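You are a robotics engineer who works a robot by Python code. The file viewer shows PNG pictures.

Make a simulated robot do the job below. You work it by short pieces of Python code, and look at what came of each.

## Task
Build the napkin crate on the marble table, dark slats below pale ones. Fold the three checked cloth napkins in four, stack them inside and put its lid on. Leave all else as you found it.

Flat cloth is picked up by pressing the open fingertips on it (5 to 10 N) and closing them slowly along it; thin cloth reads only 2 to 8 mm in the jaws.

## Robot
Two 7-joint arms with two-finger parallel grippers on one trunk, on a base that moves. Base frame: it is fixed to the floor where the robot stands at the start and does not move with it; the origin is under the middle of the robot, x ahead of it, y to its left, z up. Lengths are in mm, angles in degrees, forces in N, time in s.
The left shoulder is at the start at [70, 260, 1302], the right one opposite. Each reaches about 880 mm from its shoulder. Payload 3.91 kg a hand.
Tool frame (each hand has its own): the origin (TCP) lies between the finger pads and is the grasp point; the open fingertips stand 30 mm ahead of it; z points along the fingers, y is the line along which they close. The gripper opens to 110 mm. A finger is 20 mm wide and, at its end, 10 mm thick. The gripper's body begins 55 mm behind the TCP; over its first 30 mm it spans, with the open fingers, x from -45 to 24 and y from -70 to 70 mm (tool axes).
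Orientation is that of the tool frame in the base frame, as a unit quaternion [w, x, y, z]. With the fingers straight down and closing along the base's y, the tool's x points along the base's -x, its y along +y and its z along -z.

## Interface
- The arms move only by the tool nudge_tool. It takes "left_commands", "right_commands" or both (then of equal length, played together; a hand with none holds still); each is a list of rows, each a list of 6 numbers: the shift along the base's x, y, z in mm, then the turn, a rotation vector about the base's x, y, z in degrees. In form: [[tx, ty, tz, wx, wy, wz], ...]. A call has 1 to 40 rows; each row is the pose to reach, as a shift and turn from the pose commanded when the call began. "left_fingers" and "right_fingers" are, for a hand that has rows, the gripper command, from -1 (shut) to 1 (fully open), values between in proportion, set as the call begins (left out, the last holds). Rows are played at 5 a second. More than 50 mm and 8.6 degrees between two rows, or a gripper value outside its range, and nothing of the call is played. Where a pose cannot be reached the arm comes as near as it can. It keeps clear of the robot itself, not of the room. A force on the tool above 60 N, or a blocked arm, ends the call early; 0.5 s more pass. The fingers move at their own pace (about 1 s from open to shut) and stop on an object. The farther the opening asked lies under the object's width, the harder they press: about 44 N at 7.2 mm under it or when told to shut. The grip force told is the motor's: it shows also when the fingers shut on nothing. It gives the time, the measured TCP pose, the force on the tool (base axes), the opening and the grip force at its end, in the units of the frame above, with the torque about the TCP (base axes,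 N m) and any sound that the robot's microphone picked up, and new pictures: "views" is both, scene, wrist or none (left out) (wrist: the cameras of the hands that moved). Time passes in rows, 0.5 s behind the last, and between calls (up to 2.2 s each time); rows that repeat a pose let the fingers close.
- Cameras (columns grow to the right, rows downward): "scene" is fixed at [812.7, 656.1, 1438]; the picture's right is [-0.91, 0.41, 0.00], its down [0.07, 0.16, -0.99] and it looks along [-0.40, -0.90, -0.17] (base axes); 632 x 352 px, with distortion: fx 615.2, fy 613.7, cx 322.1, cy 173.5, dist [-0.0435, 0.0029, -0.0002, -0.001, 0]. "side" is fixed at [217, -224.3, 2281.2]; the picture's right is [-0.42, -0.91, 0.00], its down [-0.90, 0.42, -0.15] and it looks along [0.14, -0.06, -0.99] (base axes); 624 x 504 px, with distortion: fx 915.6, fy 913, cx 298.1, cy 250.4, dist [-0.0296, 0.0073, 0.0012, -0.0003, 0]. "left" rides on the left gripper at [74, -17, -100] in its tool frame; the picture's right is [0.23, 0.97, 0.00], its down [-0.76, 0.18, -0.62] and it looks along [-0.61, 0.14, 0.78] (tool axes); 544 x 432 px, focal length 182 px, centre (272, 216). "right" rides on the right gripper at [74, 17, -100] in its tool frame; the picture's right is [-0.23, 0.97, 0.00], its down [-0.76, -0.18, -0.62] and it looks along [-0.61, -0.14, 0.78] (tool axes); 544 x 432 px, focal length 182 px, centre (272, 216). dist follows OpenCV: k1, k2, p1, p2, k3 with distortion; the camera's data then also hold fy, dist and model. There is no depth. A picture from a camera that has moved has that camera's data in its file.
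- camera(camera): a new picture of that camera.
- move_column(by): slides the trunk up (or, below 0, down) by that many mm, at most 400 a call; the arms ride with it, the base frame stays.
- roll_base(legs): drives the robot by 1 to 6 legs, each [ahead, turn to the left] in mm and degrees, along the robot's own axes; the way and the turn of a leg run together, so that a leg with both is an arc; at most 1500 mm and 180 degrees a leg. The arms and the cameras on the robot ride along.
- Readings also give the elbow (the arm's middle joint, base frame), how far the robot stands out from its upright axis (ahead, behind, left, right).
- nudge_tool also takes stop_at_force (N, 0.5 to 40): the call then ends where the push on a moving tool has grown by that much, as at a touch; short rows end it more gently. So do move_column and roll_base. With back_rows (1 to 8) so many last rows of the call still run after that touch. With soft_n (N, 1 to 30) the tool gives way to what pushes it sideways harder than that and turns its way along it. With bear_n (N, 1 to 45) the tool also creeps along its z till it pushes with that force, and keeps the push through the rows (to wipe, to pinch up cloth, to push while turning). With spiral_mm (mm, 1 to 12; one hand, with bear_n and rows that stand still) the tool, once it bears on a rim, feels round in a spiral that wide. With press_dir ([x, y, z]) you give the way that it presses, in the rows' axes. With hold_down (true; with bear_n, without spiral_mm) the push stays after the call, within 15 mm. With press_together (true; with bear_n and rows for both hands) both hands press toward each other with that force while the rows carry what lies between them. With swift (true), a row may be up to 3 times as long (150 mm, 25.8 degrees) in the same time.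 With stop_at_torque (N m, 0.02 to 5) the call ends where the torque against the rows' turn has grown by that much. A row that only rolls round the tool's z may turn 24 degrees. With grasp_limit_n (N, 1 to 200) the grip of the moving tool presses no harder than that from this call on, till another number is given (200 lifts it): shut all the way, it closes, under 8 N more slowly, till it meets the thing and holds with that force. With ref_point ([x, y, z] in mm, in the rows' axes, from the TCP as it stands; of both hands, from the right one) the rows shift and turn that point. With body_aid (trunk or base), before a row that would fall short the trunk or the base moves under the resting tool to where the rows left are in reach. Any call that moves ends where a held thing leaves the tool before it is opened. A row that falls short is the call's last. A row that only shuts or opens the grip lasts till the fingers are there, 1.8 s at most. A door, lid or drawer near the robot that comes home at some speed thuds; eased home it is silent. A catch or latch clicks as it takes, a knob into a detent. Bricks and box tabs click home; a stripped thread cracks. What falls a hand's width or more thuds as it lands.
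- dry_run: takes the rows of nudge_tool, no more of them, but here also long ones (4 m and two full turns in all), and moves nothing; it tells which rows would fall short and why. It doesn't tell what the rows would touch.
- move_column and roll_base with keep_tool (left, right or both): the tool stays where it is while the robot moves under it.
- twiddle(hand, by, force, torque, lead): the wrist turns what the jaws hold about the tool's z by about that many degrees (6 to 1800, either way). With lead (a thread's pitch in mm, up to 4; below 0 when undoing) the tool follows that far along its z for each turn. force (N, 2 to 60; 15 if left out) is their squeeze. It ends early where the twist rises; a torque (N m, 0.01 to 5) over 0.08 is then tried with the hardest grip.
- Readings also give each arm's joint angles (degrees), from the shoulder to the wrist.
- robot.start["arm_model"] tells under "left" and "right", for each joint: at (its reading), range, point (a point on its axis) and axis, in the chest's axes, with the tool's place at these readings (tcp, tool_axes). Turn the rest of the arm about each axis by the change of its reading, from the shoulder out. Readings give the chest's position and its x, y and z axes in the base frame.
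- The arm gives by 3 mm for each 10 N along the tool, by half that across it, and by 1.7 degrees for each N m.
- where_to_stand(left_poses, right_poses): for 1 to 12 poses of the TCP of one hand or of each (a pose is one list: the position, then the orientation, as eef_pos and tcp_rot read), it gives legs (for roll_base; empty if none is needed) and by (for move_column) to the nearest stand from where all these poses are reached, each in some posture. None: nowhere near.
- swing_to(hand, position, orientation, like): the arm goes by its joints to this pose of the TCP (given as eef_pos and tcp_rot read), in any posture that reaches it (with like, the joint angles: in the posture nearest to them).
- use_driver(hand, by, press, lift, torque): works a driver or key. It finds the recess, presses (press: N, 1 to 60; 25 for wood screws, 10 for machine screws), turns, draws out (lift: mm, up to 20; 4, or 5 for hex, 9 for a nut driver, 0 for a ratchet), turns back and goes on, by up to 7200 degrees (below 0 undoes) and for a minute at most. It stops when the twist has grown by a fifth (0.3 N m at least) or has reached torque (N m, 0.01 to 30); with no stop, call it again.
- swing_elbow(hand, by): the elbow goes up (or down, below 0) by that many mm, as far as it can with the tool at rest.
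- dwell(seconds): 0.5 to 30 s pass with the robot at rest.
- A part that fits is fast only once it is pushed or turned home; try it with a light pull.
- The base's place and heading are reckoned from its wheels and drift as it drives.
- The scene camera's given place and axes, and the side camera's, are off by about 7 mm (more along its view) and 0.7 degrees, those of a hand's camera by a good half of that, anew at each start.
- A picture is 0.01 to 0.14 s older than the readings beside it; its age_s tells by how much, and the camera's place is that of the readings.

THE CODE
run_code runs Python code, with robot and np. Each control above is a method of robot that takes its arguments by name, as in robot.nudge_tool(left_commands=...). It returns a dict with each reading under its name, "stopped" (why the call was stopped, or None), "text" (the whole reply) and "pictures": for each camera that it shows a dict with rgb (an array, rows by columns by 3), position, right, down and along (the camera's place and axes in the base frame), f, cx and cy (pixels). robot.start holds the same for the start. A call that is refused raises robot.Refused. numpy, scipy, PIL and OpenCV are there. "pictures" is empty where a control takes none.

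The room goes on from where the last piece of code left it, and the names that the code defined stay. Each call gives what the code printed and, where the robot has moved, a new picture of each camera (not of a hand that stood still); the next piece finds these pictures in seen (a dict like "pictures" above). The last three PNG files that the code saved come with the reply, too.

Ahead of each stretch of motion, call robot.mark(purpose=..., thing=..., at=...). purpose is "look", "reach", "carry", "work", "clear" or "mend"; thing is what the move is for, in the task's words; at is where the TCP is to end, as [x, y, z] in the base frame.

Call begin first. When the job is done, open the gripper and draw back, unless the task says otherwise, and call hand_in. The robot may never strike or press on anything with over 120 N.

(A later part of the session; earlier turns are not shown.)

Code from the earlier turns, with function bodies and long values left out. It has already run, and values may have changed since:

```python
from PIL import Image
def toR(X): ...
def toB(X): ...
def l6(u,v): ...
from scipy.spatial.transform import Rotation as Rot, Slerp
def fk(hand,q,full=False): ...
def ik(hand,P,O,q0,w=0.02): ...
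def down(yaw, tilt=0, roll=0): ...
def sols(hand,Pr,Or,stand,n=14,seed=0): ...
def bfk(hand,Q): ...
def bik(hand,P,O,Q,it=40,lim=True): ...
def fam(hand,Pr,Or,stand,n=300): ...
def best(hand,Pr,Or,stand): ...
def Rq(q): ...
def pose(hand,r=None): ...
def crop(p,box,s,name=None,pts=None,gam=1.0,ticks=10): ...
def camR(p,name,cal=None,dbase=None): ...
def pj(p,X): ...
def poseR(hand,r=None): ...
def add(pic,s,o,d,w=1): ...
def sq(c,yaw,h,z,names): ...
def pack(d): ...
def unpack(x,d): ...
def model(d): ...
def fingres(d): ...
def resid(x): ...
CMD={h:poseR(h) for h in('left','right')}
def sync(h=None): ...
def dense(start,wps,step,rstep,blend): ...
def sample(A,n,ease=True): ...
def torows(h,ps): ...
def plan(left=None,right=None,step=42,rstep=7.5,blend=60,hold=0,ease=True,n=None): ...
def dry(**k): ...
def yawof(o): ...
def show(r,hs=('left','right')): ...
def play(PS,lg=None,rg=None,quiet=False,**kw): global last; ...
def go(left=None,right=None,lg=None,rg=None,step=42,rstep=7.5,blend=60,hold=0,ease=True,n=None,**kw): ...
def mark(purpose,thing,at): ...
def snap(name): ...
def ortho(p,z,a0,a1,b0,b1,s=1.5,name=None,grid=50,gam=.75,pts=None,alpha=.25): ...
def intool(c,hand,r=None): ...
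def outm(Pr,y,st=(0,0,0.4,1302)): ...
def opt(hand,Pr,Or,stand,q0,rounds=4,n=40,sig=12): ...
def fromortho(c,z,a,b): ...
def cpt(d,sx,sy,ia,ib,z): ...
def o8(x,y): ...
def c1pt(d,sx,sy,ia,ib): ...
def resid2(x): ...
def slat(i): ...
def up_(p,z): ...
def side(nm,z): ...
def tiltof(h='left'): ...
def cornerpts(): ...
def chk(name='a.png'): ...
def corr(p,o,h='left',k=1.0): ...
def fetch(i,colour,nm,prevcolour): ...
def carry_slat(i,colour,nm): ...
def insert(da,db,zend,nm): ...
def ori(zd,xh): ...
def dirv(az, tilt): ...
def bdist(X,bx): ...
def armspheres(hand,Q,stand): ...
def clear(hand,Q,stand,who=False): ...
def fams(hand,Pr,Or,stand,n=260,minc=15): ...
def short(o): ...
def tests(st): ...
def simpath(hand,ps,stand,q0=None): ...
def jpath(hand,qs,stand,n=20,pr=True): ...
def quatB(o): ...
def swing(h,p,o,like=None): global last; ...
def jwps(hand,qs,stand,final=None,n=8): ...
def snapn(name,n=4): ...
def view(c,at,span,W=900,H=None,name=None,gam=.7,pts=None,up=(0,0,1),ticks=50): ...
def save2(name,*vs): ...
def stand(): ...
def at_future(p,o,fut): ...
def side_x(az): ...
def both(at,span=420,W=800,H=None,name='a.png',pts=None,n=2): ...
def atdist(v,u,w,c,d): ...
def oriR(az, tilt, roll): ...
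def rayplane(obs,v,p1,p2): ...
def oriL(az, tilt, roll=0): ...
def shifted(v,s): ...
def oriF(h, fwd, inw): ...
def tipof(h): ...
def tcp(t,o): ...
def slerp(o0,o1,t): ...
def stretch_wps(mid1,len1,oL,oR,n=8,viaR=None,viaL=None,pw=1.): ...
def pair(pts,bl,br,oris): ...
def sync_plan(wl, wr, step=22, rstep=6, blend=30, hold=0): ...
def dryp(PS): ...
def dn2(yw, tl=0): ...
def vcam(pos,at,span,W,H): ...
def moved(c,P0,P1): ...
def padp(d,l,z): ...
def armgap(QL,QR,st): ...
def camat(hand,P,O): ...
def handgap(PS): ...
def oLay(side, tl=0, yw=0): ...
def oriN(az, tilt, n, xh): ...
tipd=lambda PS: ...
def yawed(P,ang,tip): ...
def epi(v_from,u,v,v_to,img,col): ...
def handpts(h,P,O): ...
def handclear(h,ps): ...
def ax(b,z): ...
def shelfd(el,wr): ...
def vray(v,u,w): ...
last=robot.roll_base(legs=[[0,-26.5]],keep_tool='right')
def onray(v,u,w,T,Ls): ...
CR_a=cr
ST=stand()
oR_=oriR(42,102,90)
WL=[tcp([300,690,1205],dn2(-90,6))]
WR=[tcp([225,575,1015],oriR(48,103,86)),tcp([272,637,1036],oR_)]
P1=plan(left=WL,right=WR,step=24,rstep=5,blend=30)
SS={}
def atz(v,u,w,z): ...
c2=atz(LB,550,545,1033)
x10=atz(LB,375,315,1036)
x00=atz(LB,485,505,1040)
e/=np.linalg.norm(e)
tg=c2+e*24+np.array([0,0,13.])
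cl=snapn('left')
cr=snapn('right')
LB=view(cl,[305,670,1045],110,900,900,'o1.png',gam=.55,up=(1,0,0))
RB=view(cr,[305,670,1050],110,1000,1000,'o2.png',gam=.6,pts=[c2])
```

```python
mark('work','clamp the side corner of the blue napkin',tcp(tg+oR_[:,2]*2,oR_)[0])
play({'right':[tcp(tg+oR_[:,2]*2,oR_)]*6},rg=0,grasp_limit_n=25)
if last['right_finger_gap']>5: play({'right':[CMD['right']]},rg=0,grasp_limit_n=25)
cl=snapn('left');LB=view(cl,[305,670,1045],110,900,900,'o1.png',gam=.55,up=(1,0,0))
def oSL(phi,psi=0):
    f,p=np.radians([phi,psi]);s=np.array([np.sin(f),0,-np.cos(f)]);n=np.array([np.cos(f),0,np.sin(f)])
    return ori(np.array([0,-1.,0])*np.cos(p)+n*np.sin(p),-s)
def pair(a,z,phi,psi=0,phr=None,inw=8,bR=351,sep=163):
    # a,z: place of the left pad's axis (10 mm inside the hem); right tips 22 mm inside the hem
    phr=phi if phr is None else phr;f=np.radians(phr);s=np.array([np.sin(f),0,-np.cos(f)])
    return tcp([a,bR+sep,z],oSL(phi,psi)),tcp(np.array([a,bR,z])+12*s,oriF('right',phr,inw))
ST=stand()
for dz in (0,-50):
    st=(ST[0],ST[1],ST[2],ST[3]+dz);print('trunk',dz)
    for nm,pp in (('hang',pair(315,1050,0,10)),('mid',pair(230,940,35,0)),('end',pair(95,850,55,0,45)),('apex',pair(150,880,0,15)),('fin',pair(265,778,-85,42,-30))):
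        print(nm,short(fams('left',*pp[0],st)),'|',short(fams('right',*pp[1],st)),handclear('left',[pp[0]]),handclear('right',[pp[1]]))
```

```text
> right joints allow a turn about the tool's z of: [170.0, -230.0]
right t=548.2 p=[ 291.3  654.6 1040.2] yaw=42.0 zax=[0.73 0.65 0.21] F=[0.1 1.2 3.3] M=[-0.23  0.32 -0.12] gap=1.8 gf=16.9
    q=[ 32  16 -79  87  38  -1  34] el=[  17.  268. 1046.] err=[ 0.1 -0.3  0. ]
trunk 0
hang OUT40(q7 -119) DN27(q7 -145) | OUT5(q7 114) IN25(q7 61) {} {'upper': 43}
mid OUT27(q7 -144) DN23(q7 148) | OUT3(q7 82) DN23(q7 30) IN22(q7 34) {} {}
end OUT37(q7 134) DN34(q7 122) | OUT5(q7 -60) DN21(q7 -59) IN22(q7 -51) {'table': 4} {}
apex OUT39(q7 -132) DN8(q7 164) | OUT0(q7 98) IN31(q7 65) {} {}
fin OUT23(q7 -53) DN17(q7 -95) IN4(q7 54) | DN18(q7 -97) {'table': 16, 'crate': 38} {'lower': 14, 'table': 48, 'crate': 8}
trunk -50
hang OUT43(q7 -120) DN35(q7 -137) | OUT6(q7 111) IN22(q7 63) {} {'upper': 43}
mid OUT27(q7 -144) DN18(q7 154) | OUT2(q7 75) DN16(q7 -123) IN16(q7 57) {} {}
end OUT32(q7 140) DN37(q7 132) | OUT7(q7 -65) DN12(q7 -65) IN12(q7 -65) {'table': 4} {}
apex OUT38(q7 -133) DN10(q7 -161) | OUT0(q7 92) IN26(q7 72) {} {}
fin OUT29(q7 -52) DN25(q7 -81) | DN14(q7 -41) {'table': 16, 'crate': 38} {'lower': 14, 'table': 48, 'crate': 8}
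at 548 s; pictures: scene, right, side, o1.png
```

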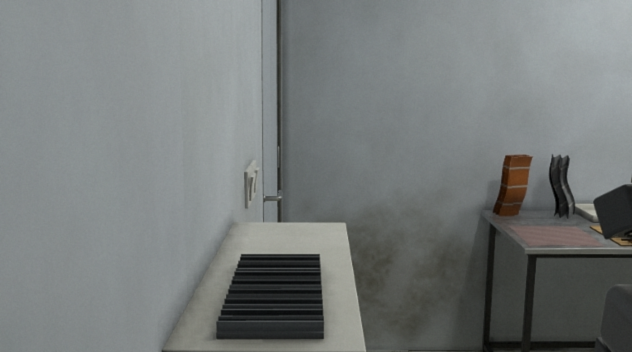

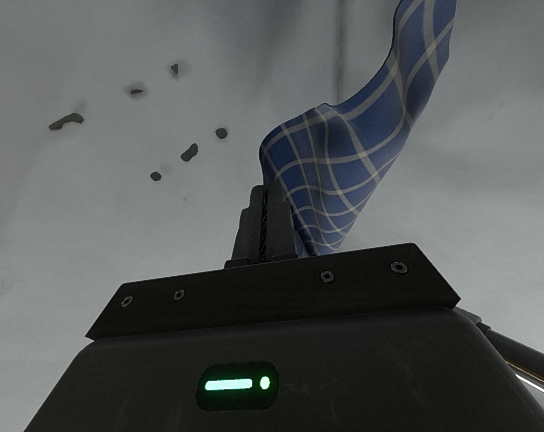

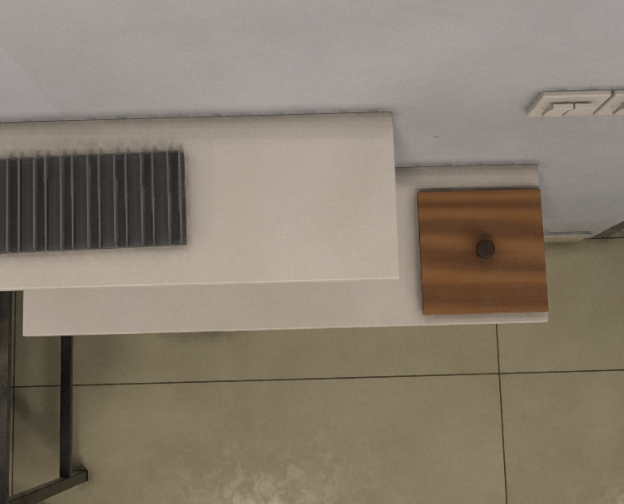

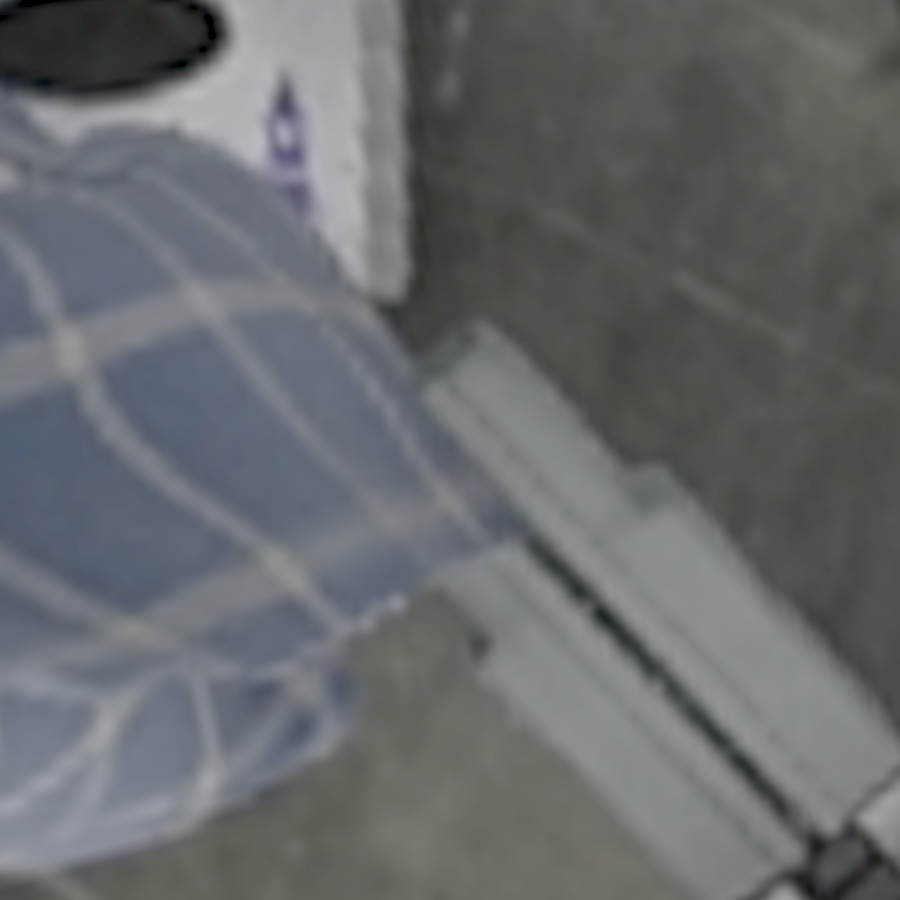

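```python
TL,TR=tipof('left'),tipof('right');print(TL,TR,np.linalg.norm(TL-TR))
def swing(f,cen):
    # hem turns from upright (f=0) to level (f=1) about its middle
    d0=(TL-TR)/np.linalg.norm(TL-TR);L0=np.linalg.norm(TL-TR)
    Lh,Rh_=pair(295,1050,0,8,inw=18,sep=161);tl=Lh[0]+30*Lh[1][:,2];tr=Rh_[0]+30*Rh_[1][:,2];d1=(tl-tr)/np.linalg.norm(tl-tr)
    ang=np.arccos(d0@d1);d=(np.sin((1-f)*ang)*d0+np.sin(f*ang)*d1)/np.sin(ang);L=L0*(1-f)+f*np.linalg.norm(tl-tr)-6*np.sin(np.pi*f)
    c=(TL+TR)/2*(1-f)+(tl+tr)/2*f if cen is None else np.array(cen)
    return tcp(c+d*L/2,slerp(CMD['left'][1],Lh[1],f)),tcp(c-d*L/2,slerp(CMD['right'][1],Rh_[1],f))
K=[swing(f,None) for f in (.25,.5,.75,1)]
P1=sync_plan([k[0] for k in K],[k[1] for k in K],step=22,rstep=6,blend=10)
print(len(P1['left']),tipd(P1),min(handgap(P1)))
LAY=[pair(305,1020,3,6,inw=18,sep=161),pair(285,994,14,3,inw=18,sep=161),pair(228,952,28,0,inw=18,sep=161),pair(168,903,38,-3,inw=18,sep=161),pair(86,860,42,-7,inw=18,sep=161)]
FOLD=[pair(135,876,0,14,10,inw=20,sep=161),pair(200,832,-45,30,-2,inw=22,sep=161),pair(252,779,-80,42,-12,inw=24,sep=161)]
for i,h in enumerate(('left','right')):
    ps=list(P1[h]);cur=ps[-1];idx=[len(ps)-1]
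    for w in LAY+FOLD: ps+=sample(dense(cur,[w[i]],22,7,1)[0],8,False);cur=w[i];idx.append(len(ps)-1)
    S=simpath(h,ps,ST);print(h);print(S[[0,len(P1[h])//2]+idx].round());print(clear(h,S[:,:7],ST,who=True),handclear(h,ps))
print(dryp(P1))
```

```text
[ 300.  690. 1205.] [ 313.04  674.57 1046.42] 159.8660820297631
18 [158, 155, 154, 154, 155, 153, 152, 152, 154, 152, 152, 154, 156, 155, 155, 157, 160, 161] 120
left
[[ 122.    8. -122.   84.  -56.   36. -102.    0.]
 [  93.   28. -107.   95.  -22.   17. -103.    0.]
 [  60.   19.  -98.   75.   12.   29. -116.    0.]
 [  58.   15.  -99.   65.   14.   37. -119.    0.]
 [  56.   13. -103.   61.   18.   42. -128.    0.]
 [  54.   14. -111.   64.   24.   41. -144.    0.]
 [  51.   14. -118.   65.   28.   39. -157.    0.]
 [  48.   14. -125.   71.   30.   34. -167.    0.]
 [  36.   18. -106.   75.   28.   25. -134.    0.]
 [  39.   17.  -96.   76.    7.    3.  -95.    0.]
 [  49.    4.  -92.   50.  -25.   10.  -64.    0.]]
{'table': 29, 'crate': 56} {'table': 13}
right
[[  33.   19.  -79.   90.   36.   -3.   34.    0.]
 [  66.   50.  -87.  108.  -24.   -7.   60.    0.]
 [  90.   44.  -98.   93.  -67.   11.   53.    0.]
 [  87.   44.  -99.   92.  -63.    7.   51.    0.]
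 [  82.   50.  -99.  105.  -53.  -10.   51.    0.]
 [  69.   58. -102.  120.  -33.  -34.   39.    0.]
 [  47.   61. -104.  124.    8.  -46.    2.    0.]
 [  26.   58. -106.  123.   44.  -41.  -30.    0.]
 [  63.   56. -107.  117.  -35.  -25.   44.    0.]
 [  65.   45. -106.   90.  -41.   -0.   43.    0.]
 [  63.   29. -111.   53.  -46.   26.   35.    0.]]
{} {'crate': 48}
18 rows: every row is in reach
True
at 548 s; pictures: scene, side
```

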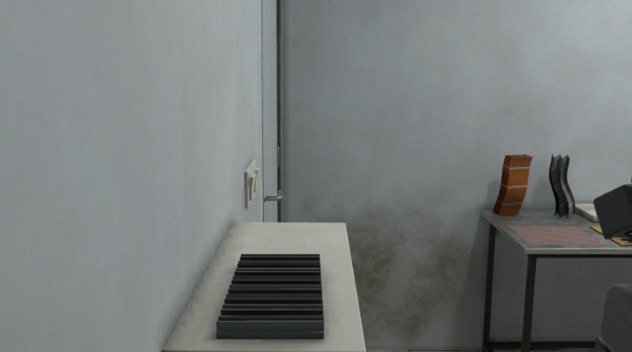

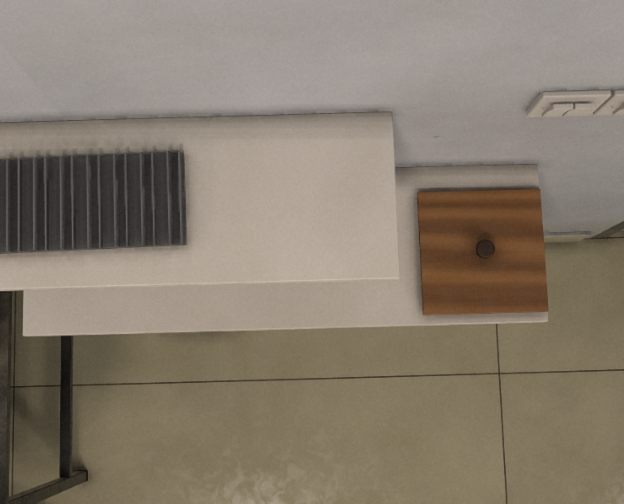

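```python
mark('work','spread the blue napkin',K[-1][0][0])
play(P1,lg=0,rg=0,grasp_limit_n=25)
robot.dwell(seconds=1)
cl=snapn('left');cr=snapn('right');sd=snapn('side')
Image.fromarray(((cl['rgb']/255.)**.7*255).astype(np.uint8)).resize((1088,864)).save('o1.png')
Image.fromarray(((cr['rgb']/255.)**.7*255).astype(np.uint8)).resize((1088,864)).save('o2.png')
```

```text
> left joints allow a turn about the tool's z of: [80.0, -350.0]
  > right joints allow a turn about the tool's z of: [120.0, -240.0]
left t=552.7 p=[ 290.6  541.3 1050.1] yaw=98.1 zax=[ 0.14 -0.99  0.  ] F=[-0.8  0.2 -0.7] M=[-0.09 -0.05  0.04] gap=1.8 gf=26.2
    q=[  59   19  -97   75   11   29 -117] el=[  94.  961. 1168.] err=[-0.2 -0.4  0.1]
right t=552.7 p=[ 294.8  340.6 1066.7] yaw=90.0 zax=[-0.    0.31 -0.95] F=[-0.1  1.   0. ] M=[-0.03 -0.03 -0.03] gap=1.8 gf=26.3
    q=[ 90  44 -98  93 -68  11  53] el=[ 117.  105. 1355.] err=[-0.2 -1.2  0.2]
at 554 s; pictures: scene, right, left, side, o1.png, o2.png
```

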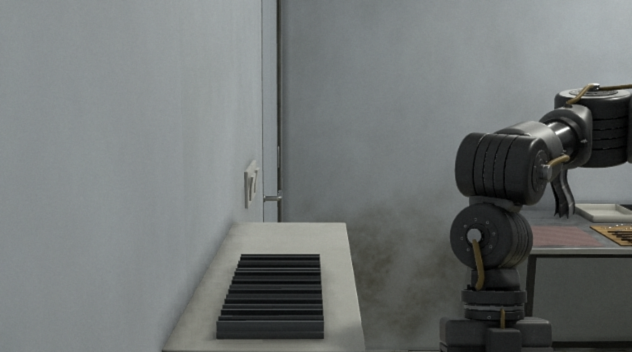

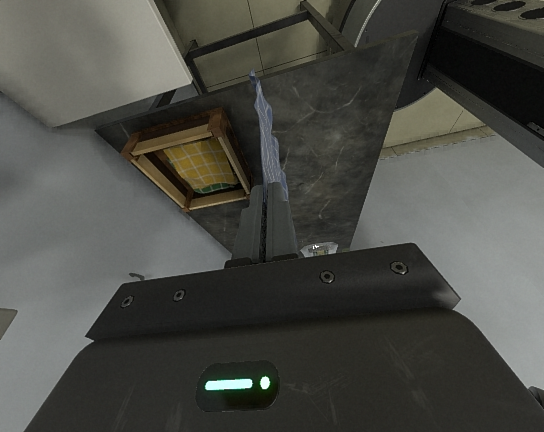

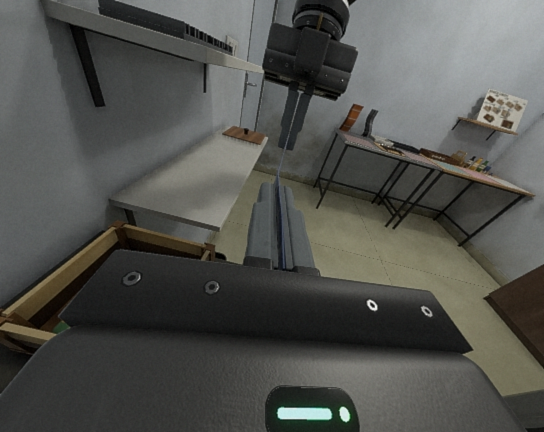

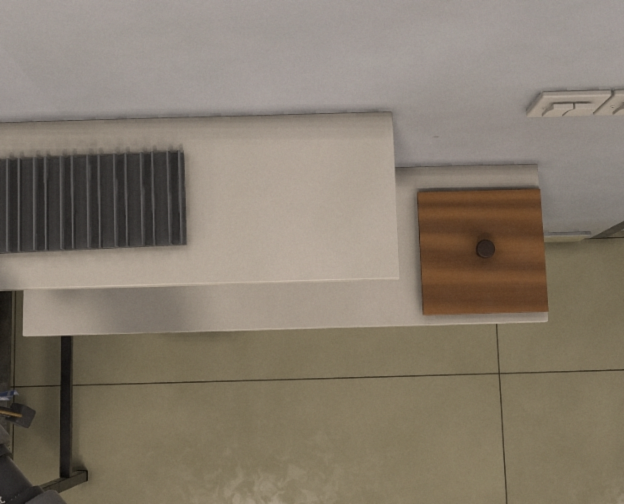

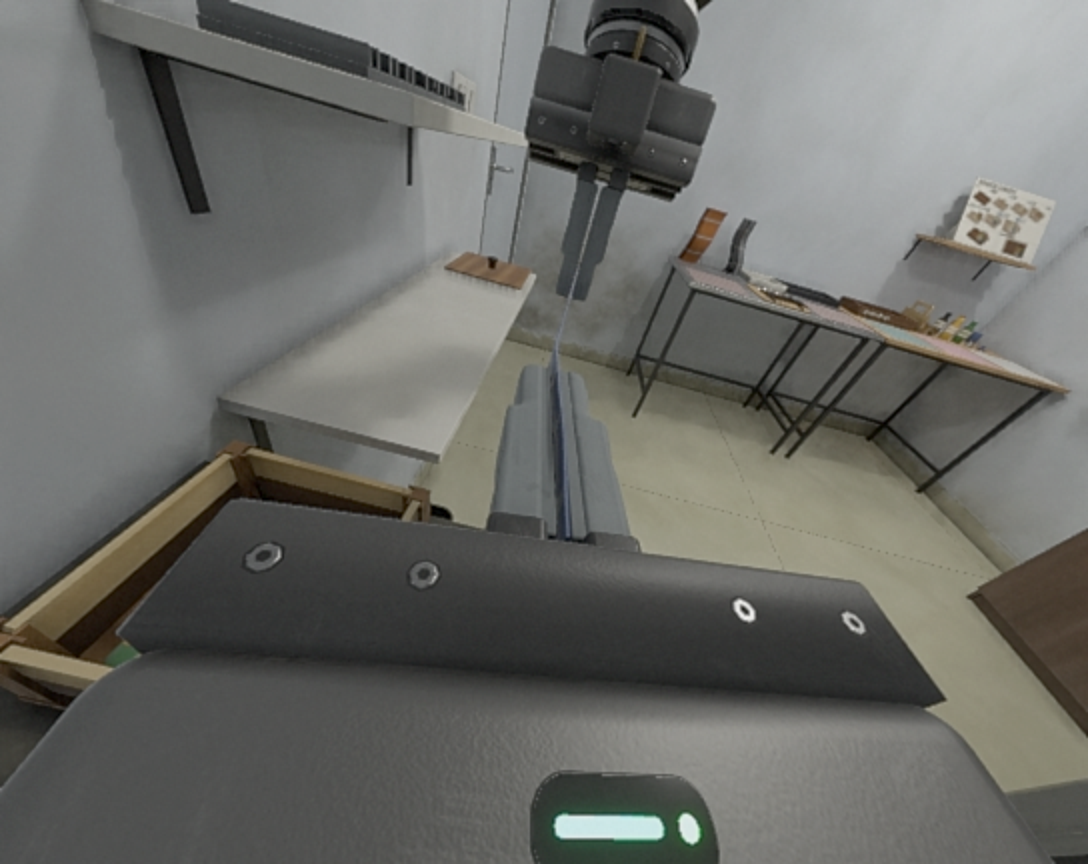

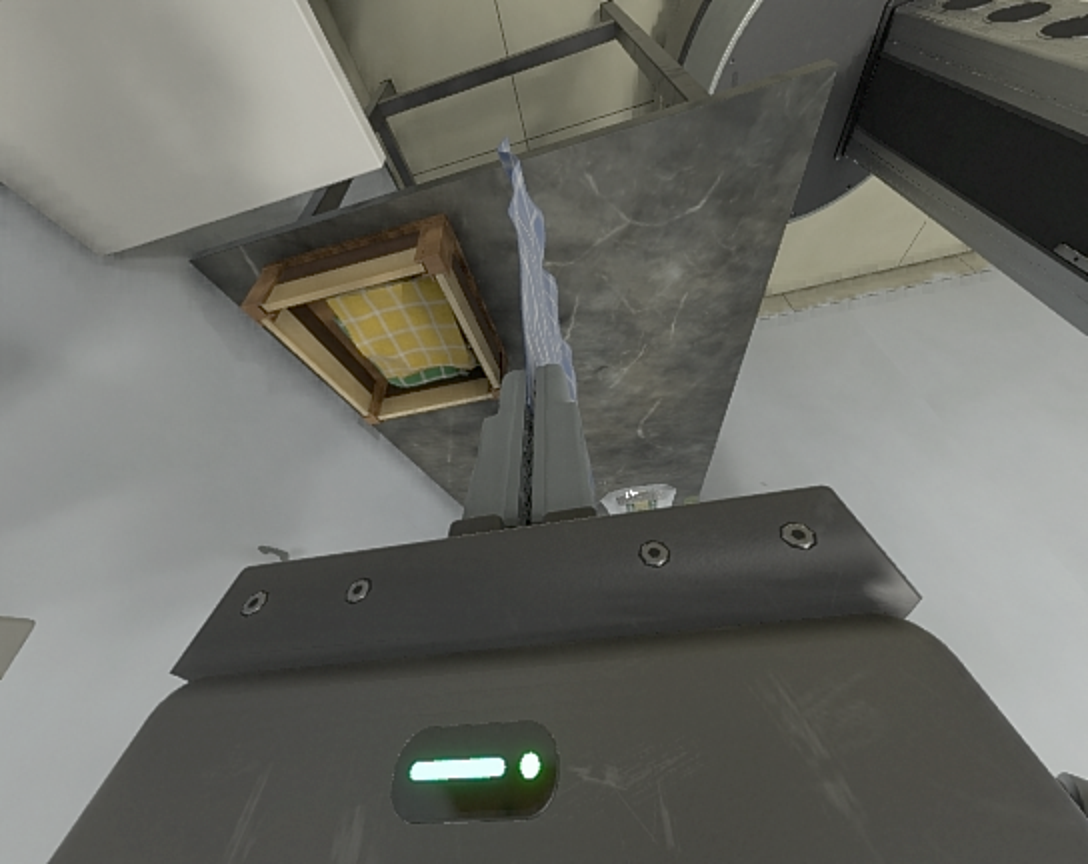

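```python
LAY=[pair(299,1022,3,6,inw=18,sep=161),pair(282,994,14,3,inw=18,sep=161),pair(226,952,28,0,inw=18,sep=161),pair(166,903,38,-3,inw=18,sep=161),pair(88,860,42,-7,inw=18,sep=161)]
P1=sync_plan([k[0] for k in LAY],[k[1] for k in LAY],step=18,rstep=6,blend=20)
print(tipd(P1),handclear('left',P1['left']))
assert dryp(P1)
mark('work','lay the blue napkin flat',LAY[-1][0][0])
play(P1)
cl=snapn('left');cr=snapn('right');sd=snapn('side')
Image.fromarray(((cl['rgb']/255.)**.7*255).astype(np.uint8)).resize((1088,864)).save('o1.png')
Image.fromarray(((cr['rgb']/255.)**.7*255).astype(np.uint8)).resize((1088,864)).save('o2.png')
ortho(cr,764,60,340,300,640,3,'o3.png',grid=20)
```

```text
[161, 161, 161, 161, 161, 161, 161, 161, 161, 161, 161, 161, 161, 161, 161, 161, 161, 161, 161] {'table': 24}
19 rows: every row is in reach
  > left joints allow a turn about the tool's z of: [20.0, -360.0]
  > right joints allow a turn about the tool's z of: [200.0, -140.0]
left t=558.2 p=[ 90.8 542.2 862.3] yaw=80.4 zax=[-0.09 -0.99 -0.09] F=[-0.   0.3 -1. ] M=[-0.13  0.02  0.01] gap=1.8 gf=26.4
    q=[  47   15 -124   71   28   34 -168] el=[  43.  936. 1094.] err=[ 0.1  0.5 -0.1]
right t=558.2 p=[ 76.8 341.2 872.8] yaw=90.3 zax=[ 0.64  0.31 -0.71] F=[-0.8  0.2  0.9] M=[-0.    0.03 -0.03] gap=1.8 gf=26.3
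    q=[  26   58 -106  123   44  -41  -30] el=[ -82.   30. 1154.] err=[-0.2 -0.5  0.5]
at 558 s; pictures: scene, right, left, side, o1.png, o2.png, o3.png
```

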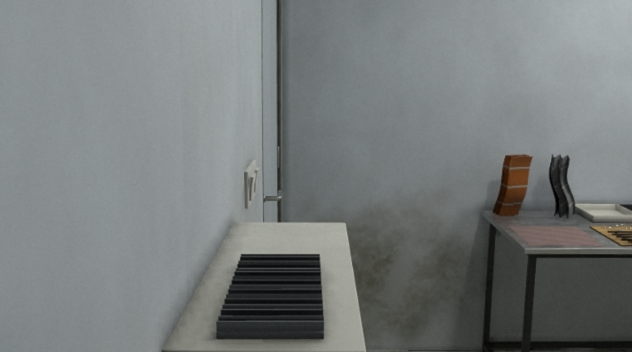

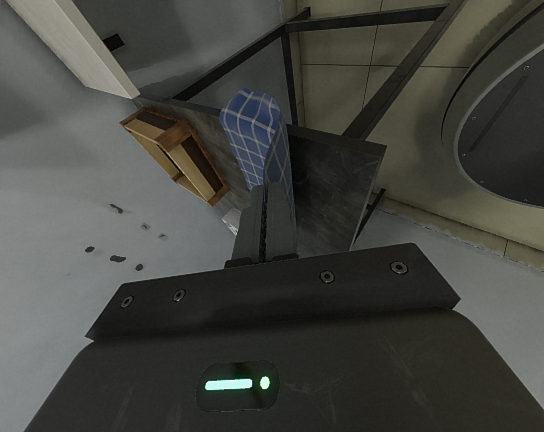

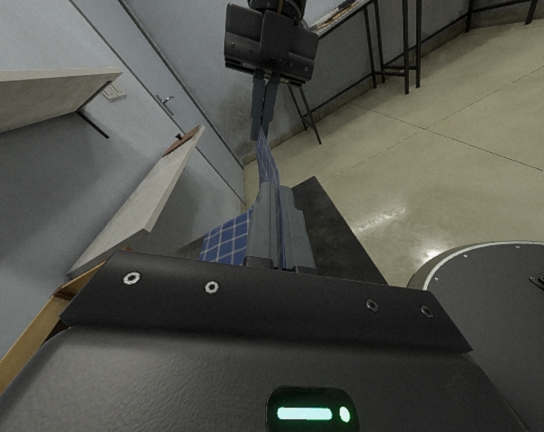

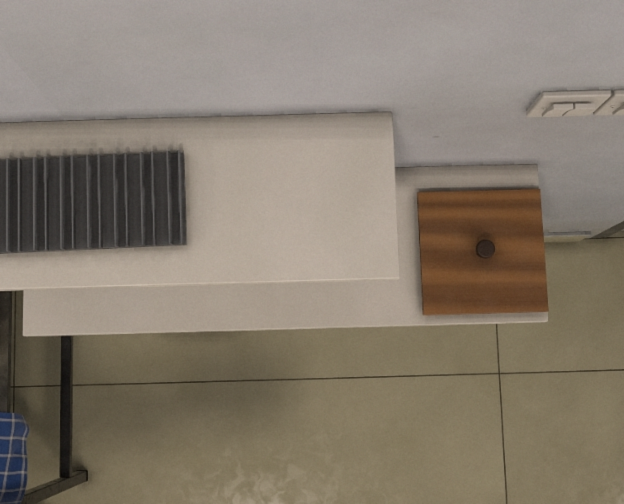

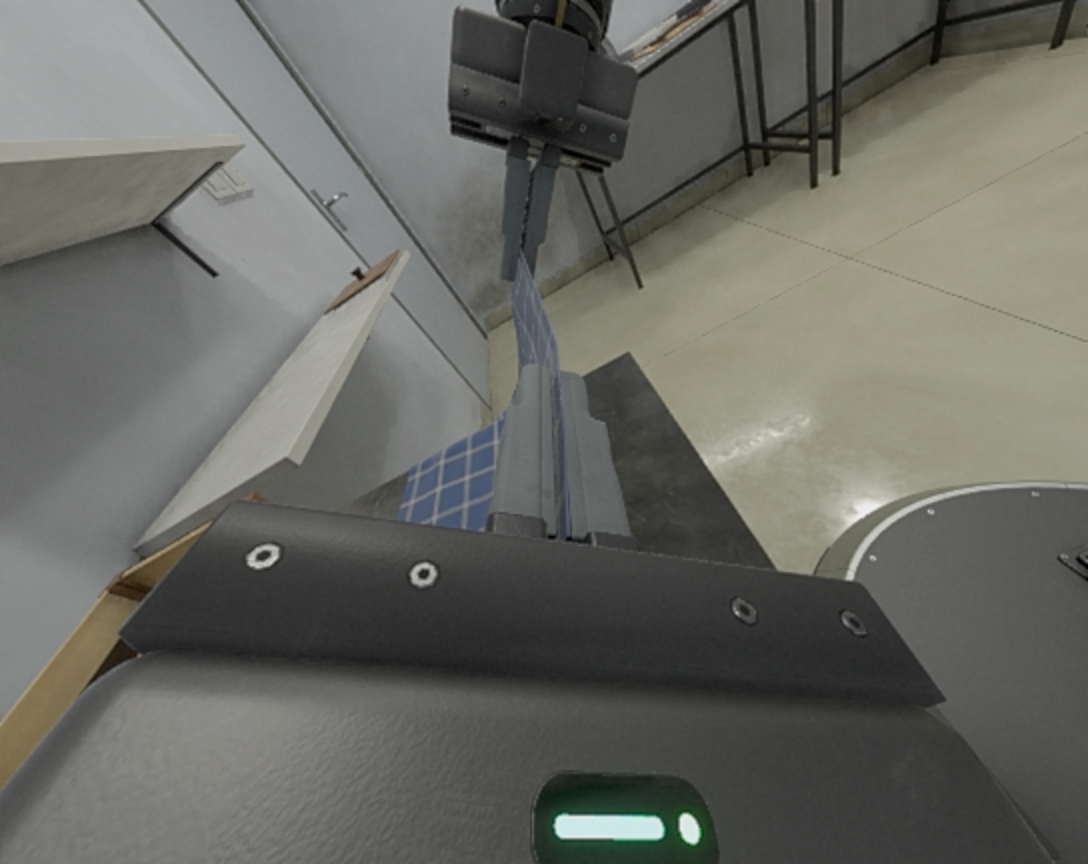

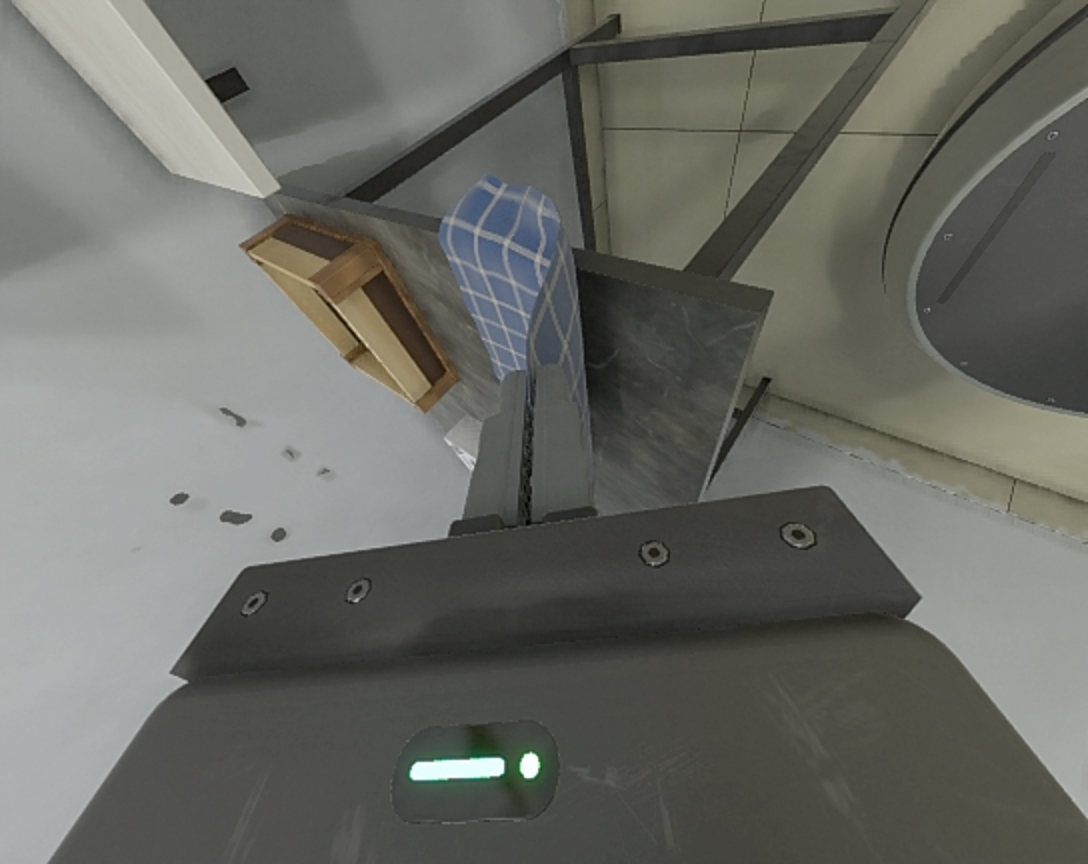

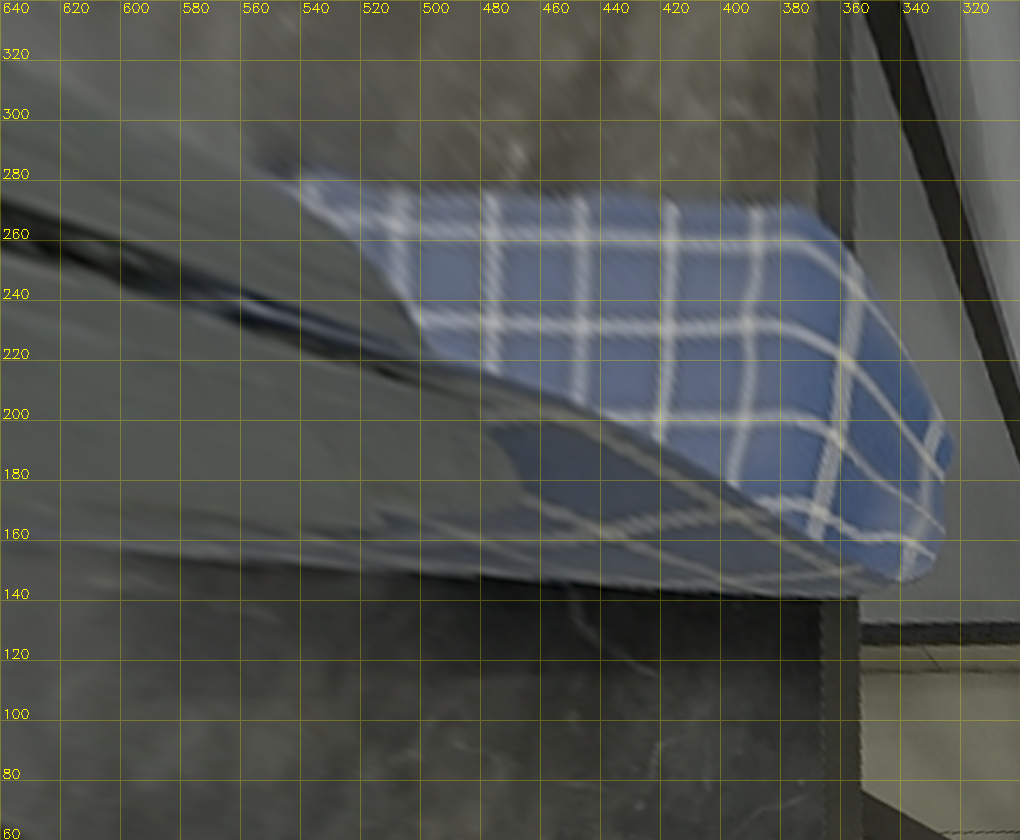

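```python
K=[pair(74,858,42,-7,inw=18,sep=161,bR=370)]
P1=sync_plan([k[0] for k in K],[k[1] for k in K],step=8,rstep=6,blend=5)
assert dryp(P1)
play(P1)
cl=snapn('left');cr=snapn('right');sd=snapn('side')
ortho(cl,764,60,340,300,640,3,'o2.png',grid=20)
ortho(cr,764,60,340,300,640,3,'o3.png',grid=20)
ortho(sd,750,100,330,260,400,4,'o1.png',grid=20)
```

```text
5 rows: every row is in reach
  > left joints allow a turn about the tool's z of: [10.0, -360.0]
  > right joints allow a turn about the tool's z of: [210.0, -130.0]
left t=559.9 p=[ 76.8 560.5 860.6] yaw=80.4 zax=[-0.09 -0.99 -0.09] F=[-0.3  0.4 -0.2] M=[-0.02  0.    0.05] gap=1.8 gf=25.9
    q=[  47   17 -125   74   29   34 -170] el=[  38.  953. 1096.] err=[ 0.1 -0.3  0.2]
right t=559.9 p=[ 62.5 360.2 870.9] yaw=90.3 zax=[ 0.64  0.31 -0.71] F=[-0.6 -0.1  0.8] M=[ 0.01  0.04 -0.02] gap=1.8 gf=26.6
    q=[  23   55 -107  124   50  -43  -36] el=[ -85.   44. 1134.] err=[-0.5 -0.5  0.6]
at 560 s; pictures: scene, right, left, side, o2.png, o3.png, o1.png
```

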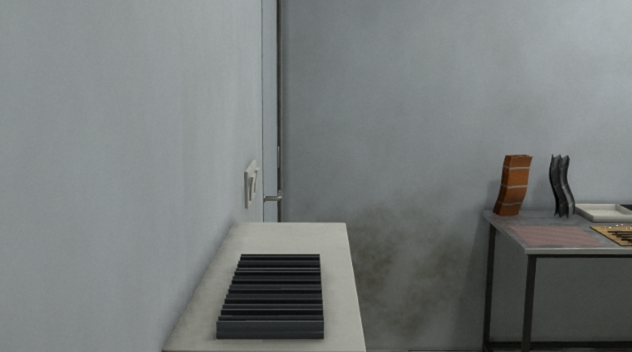

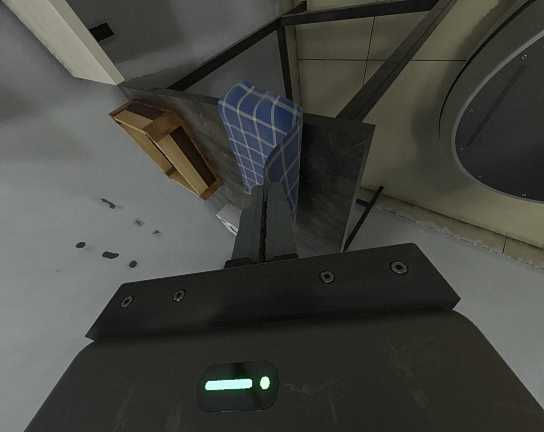

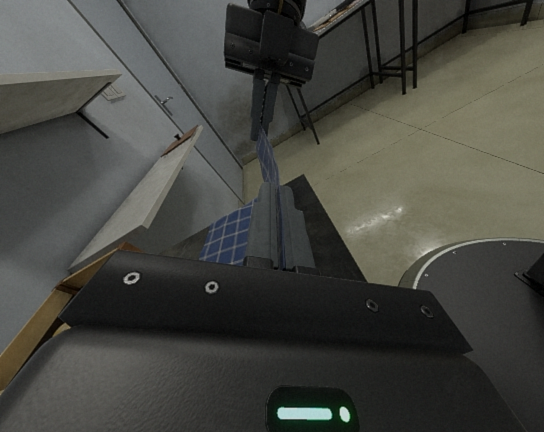

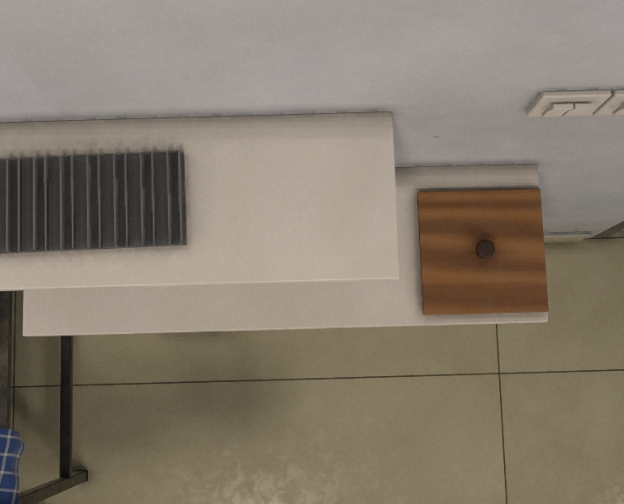

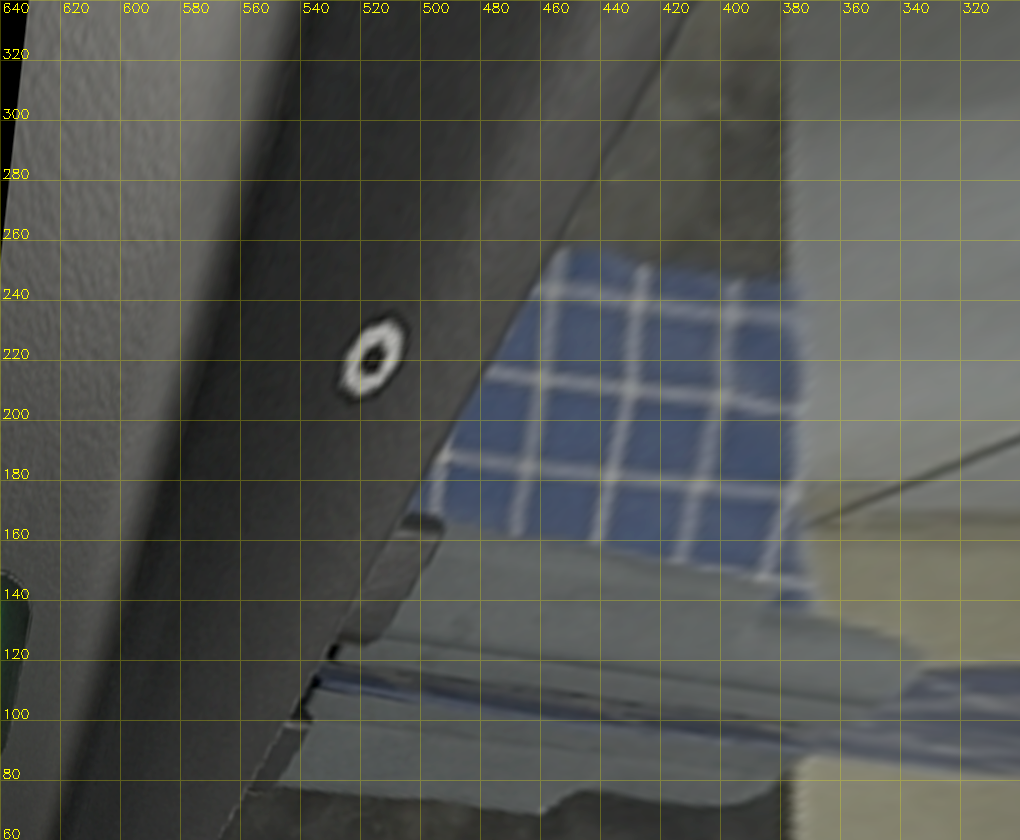

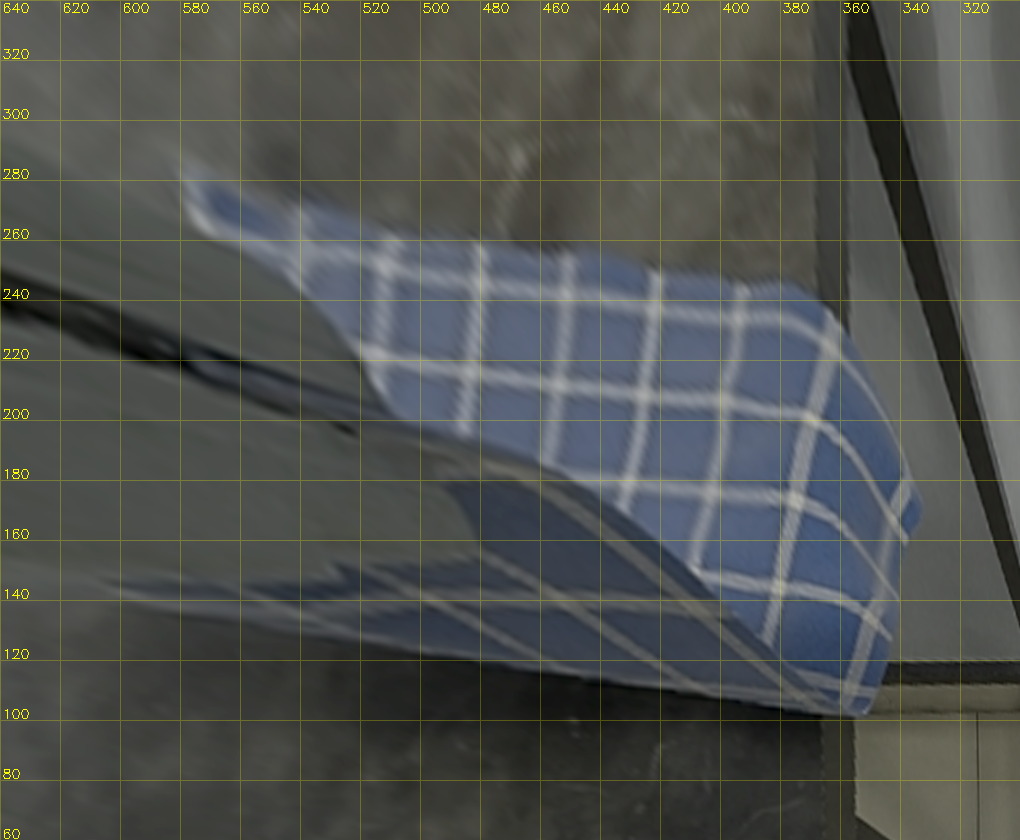

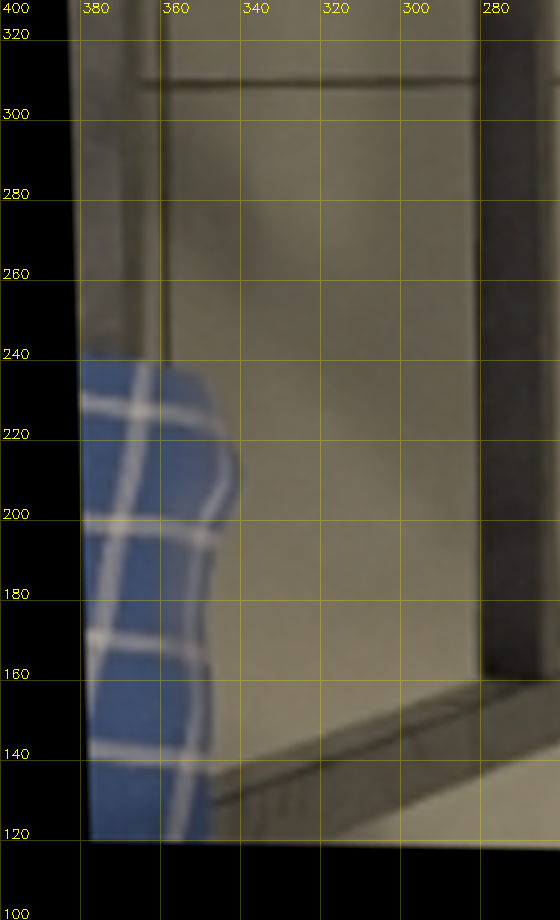

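```python
def pair2(a,z,phi,psi,phr,inw,bR,yaw,dR=0,sep=161):
    L_,R_=pair(a,z,phi,psi,phr,inw,bR,sep);R_=(R_[0]+np.array([dR,0,0.]),R_[1]);Rz=Rot.from_euler('z',yaw,degrees=True).as_matrix();c=np.array([a,bR,z],float)
    return [(c+Rz@(p-c),Rz@o) for p,o in (L_,R_)]
K=[pair2(110,866,4,10,8,20,363,-6),pair2(168,830,-42,27,-14,22,355,-8),pair2(208,797,-70,38,-27,24,350,-8,-2)]
P1=sync_plan([k[0] for k in K],[k[1] for k in K],step=16,rstep=6.5,blend=16)
FIN=pair2(226,780,-80,42,-33,24,347,-8,-3)
for i,h in enumerate(('left','right')):
    ps=P1[h]+[FIN[i]];S=simpath(h,ps,ST);print(S[::6].round(),S[-1].round(),clear(h,S[:,:7],ST,who=True),handclear(h,ps))
print(tipd(P1))
assert dryp(P1)
mark('work','fold the blue napkin in half',FIN[0][0])
play(P1)
cl=snapn('left');cr=snapn('right');sd=snapn('side')
ortho(cl,764,60,340,300,640,3,'o2.png',grid=20)
ortho(cr,764,60,340,300,640,3,'o3.png',grid=20)
Image.fromarray(((cr['rgb']/255.)**.7*255).astype(np.uint8)).resize((1088,864)).save('o1.png')
```

```text
[[  46.   17. -123.   73.   29.   35. -167.    0.]
 [  39.   17. -107.   68.   22.   37. -134.    0.]
 [  40.   17.  -99.   70.    7.   20. -105.    0.]
 [  48.    9.  -95.   60.  -17.   12.  -75.    0.]] [ 52.  -0. -97.  42. -28.  20. -68.   0.] {'table': 30, 'crate': 42} {'table': 14, 'crate': 32}
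[[  27.   56. -107.  125.   43.  -45.  -29.    0.]
 [  62.   55. -110.  119.  -33.  -29.   52.    0.]
 [  65.   47. -108.   96.  -42.    1.   56.    0.]
 [  64.   32. -113.   59.  -49.   33.   48.    0.]] [  61.   16. -130.   27.  -49.   61.   44.    0.] {} {'lower': 49}
[161, 161, 161, 161, 161, 161, 161, 161, 161, 161, 161, 161, 161, 161, 161, 161, 161, 161, 161, 161]
20 rows: every row is in reach
  > left joints allow a turn about the tool's z of: [140.0, -290.0]
  > right joints allow a turn about the tool's z of: [150.0, -240.0]
left t=564.4 p=[228.  533.3 814.9] yaw=148.1 zax=[ 0.1  -0.81 -0.58] F=[-1.  -2.  -0.3] M=[-0.12 -0.08 -0.04] gap=1.8 gf=26.3
    q=[ 49   8 -96  58 -18  13 -73] el=[  65.  890. 1107.] err=[ 0.6 -0.4  0.5]
right t=564.4 p=[210.8 337.1 811.5] yaw=82.3 zax=[-0.35  0.46 -0.81] F=[0.8 3.2 0. ] M=[-0.07  0.    0.06] gap=1.8 gf=26.6
    q=[  64   30 -113   56  -51   35   46] el=[ 122.  181. 1199.] err=[-0.4 -0.1  0.8]
at 564 s; pictures: scene, right, left, side, o2.png, o3.png, o1.png
```

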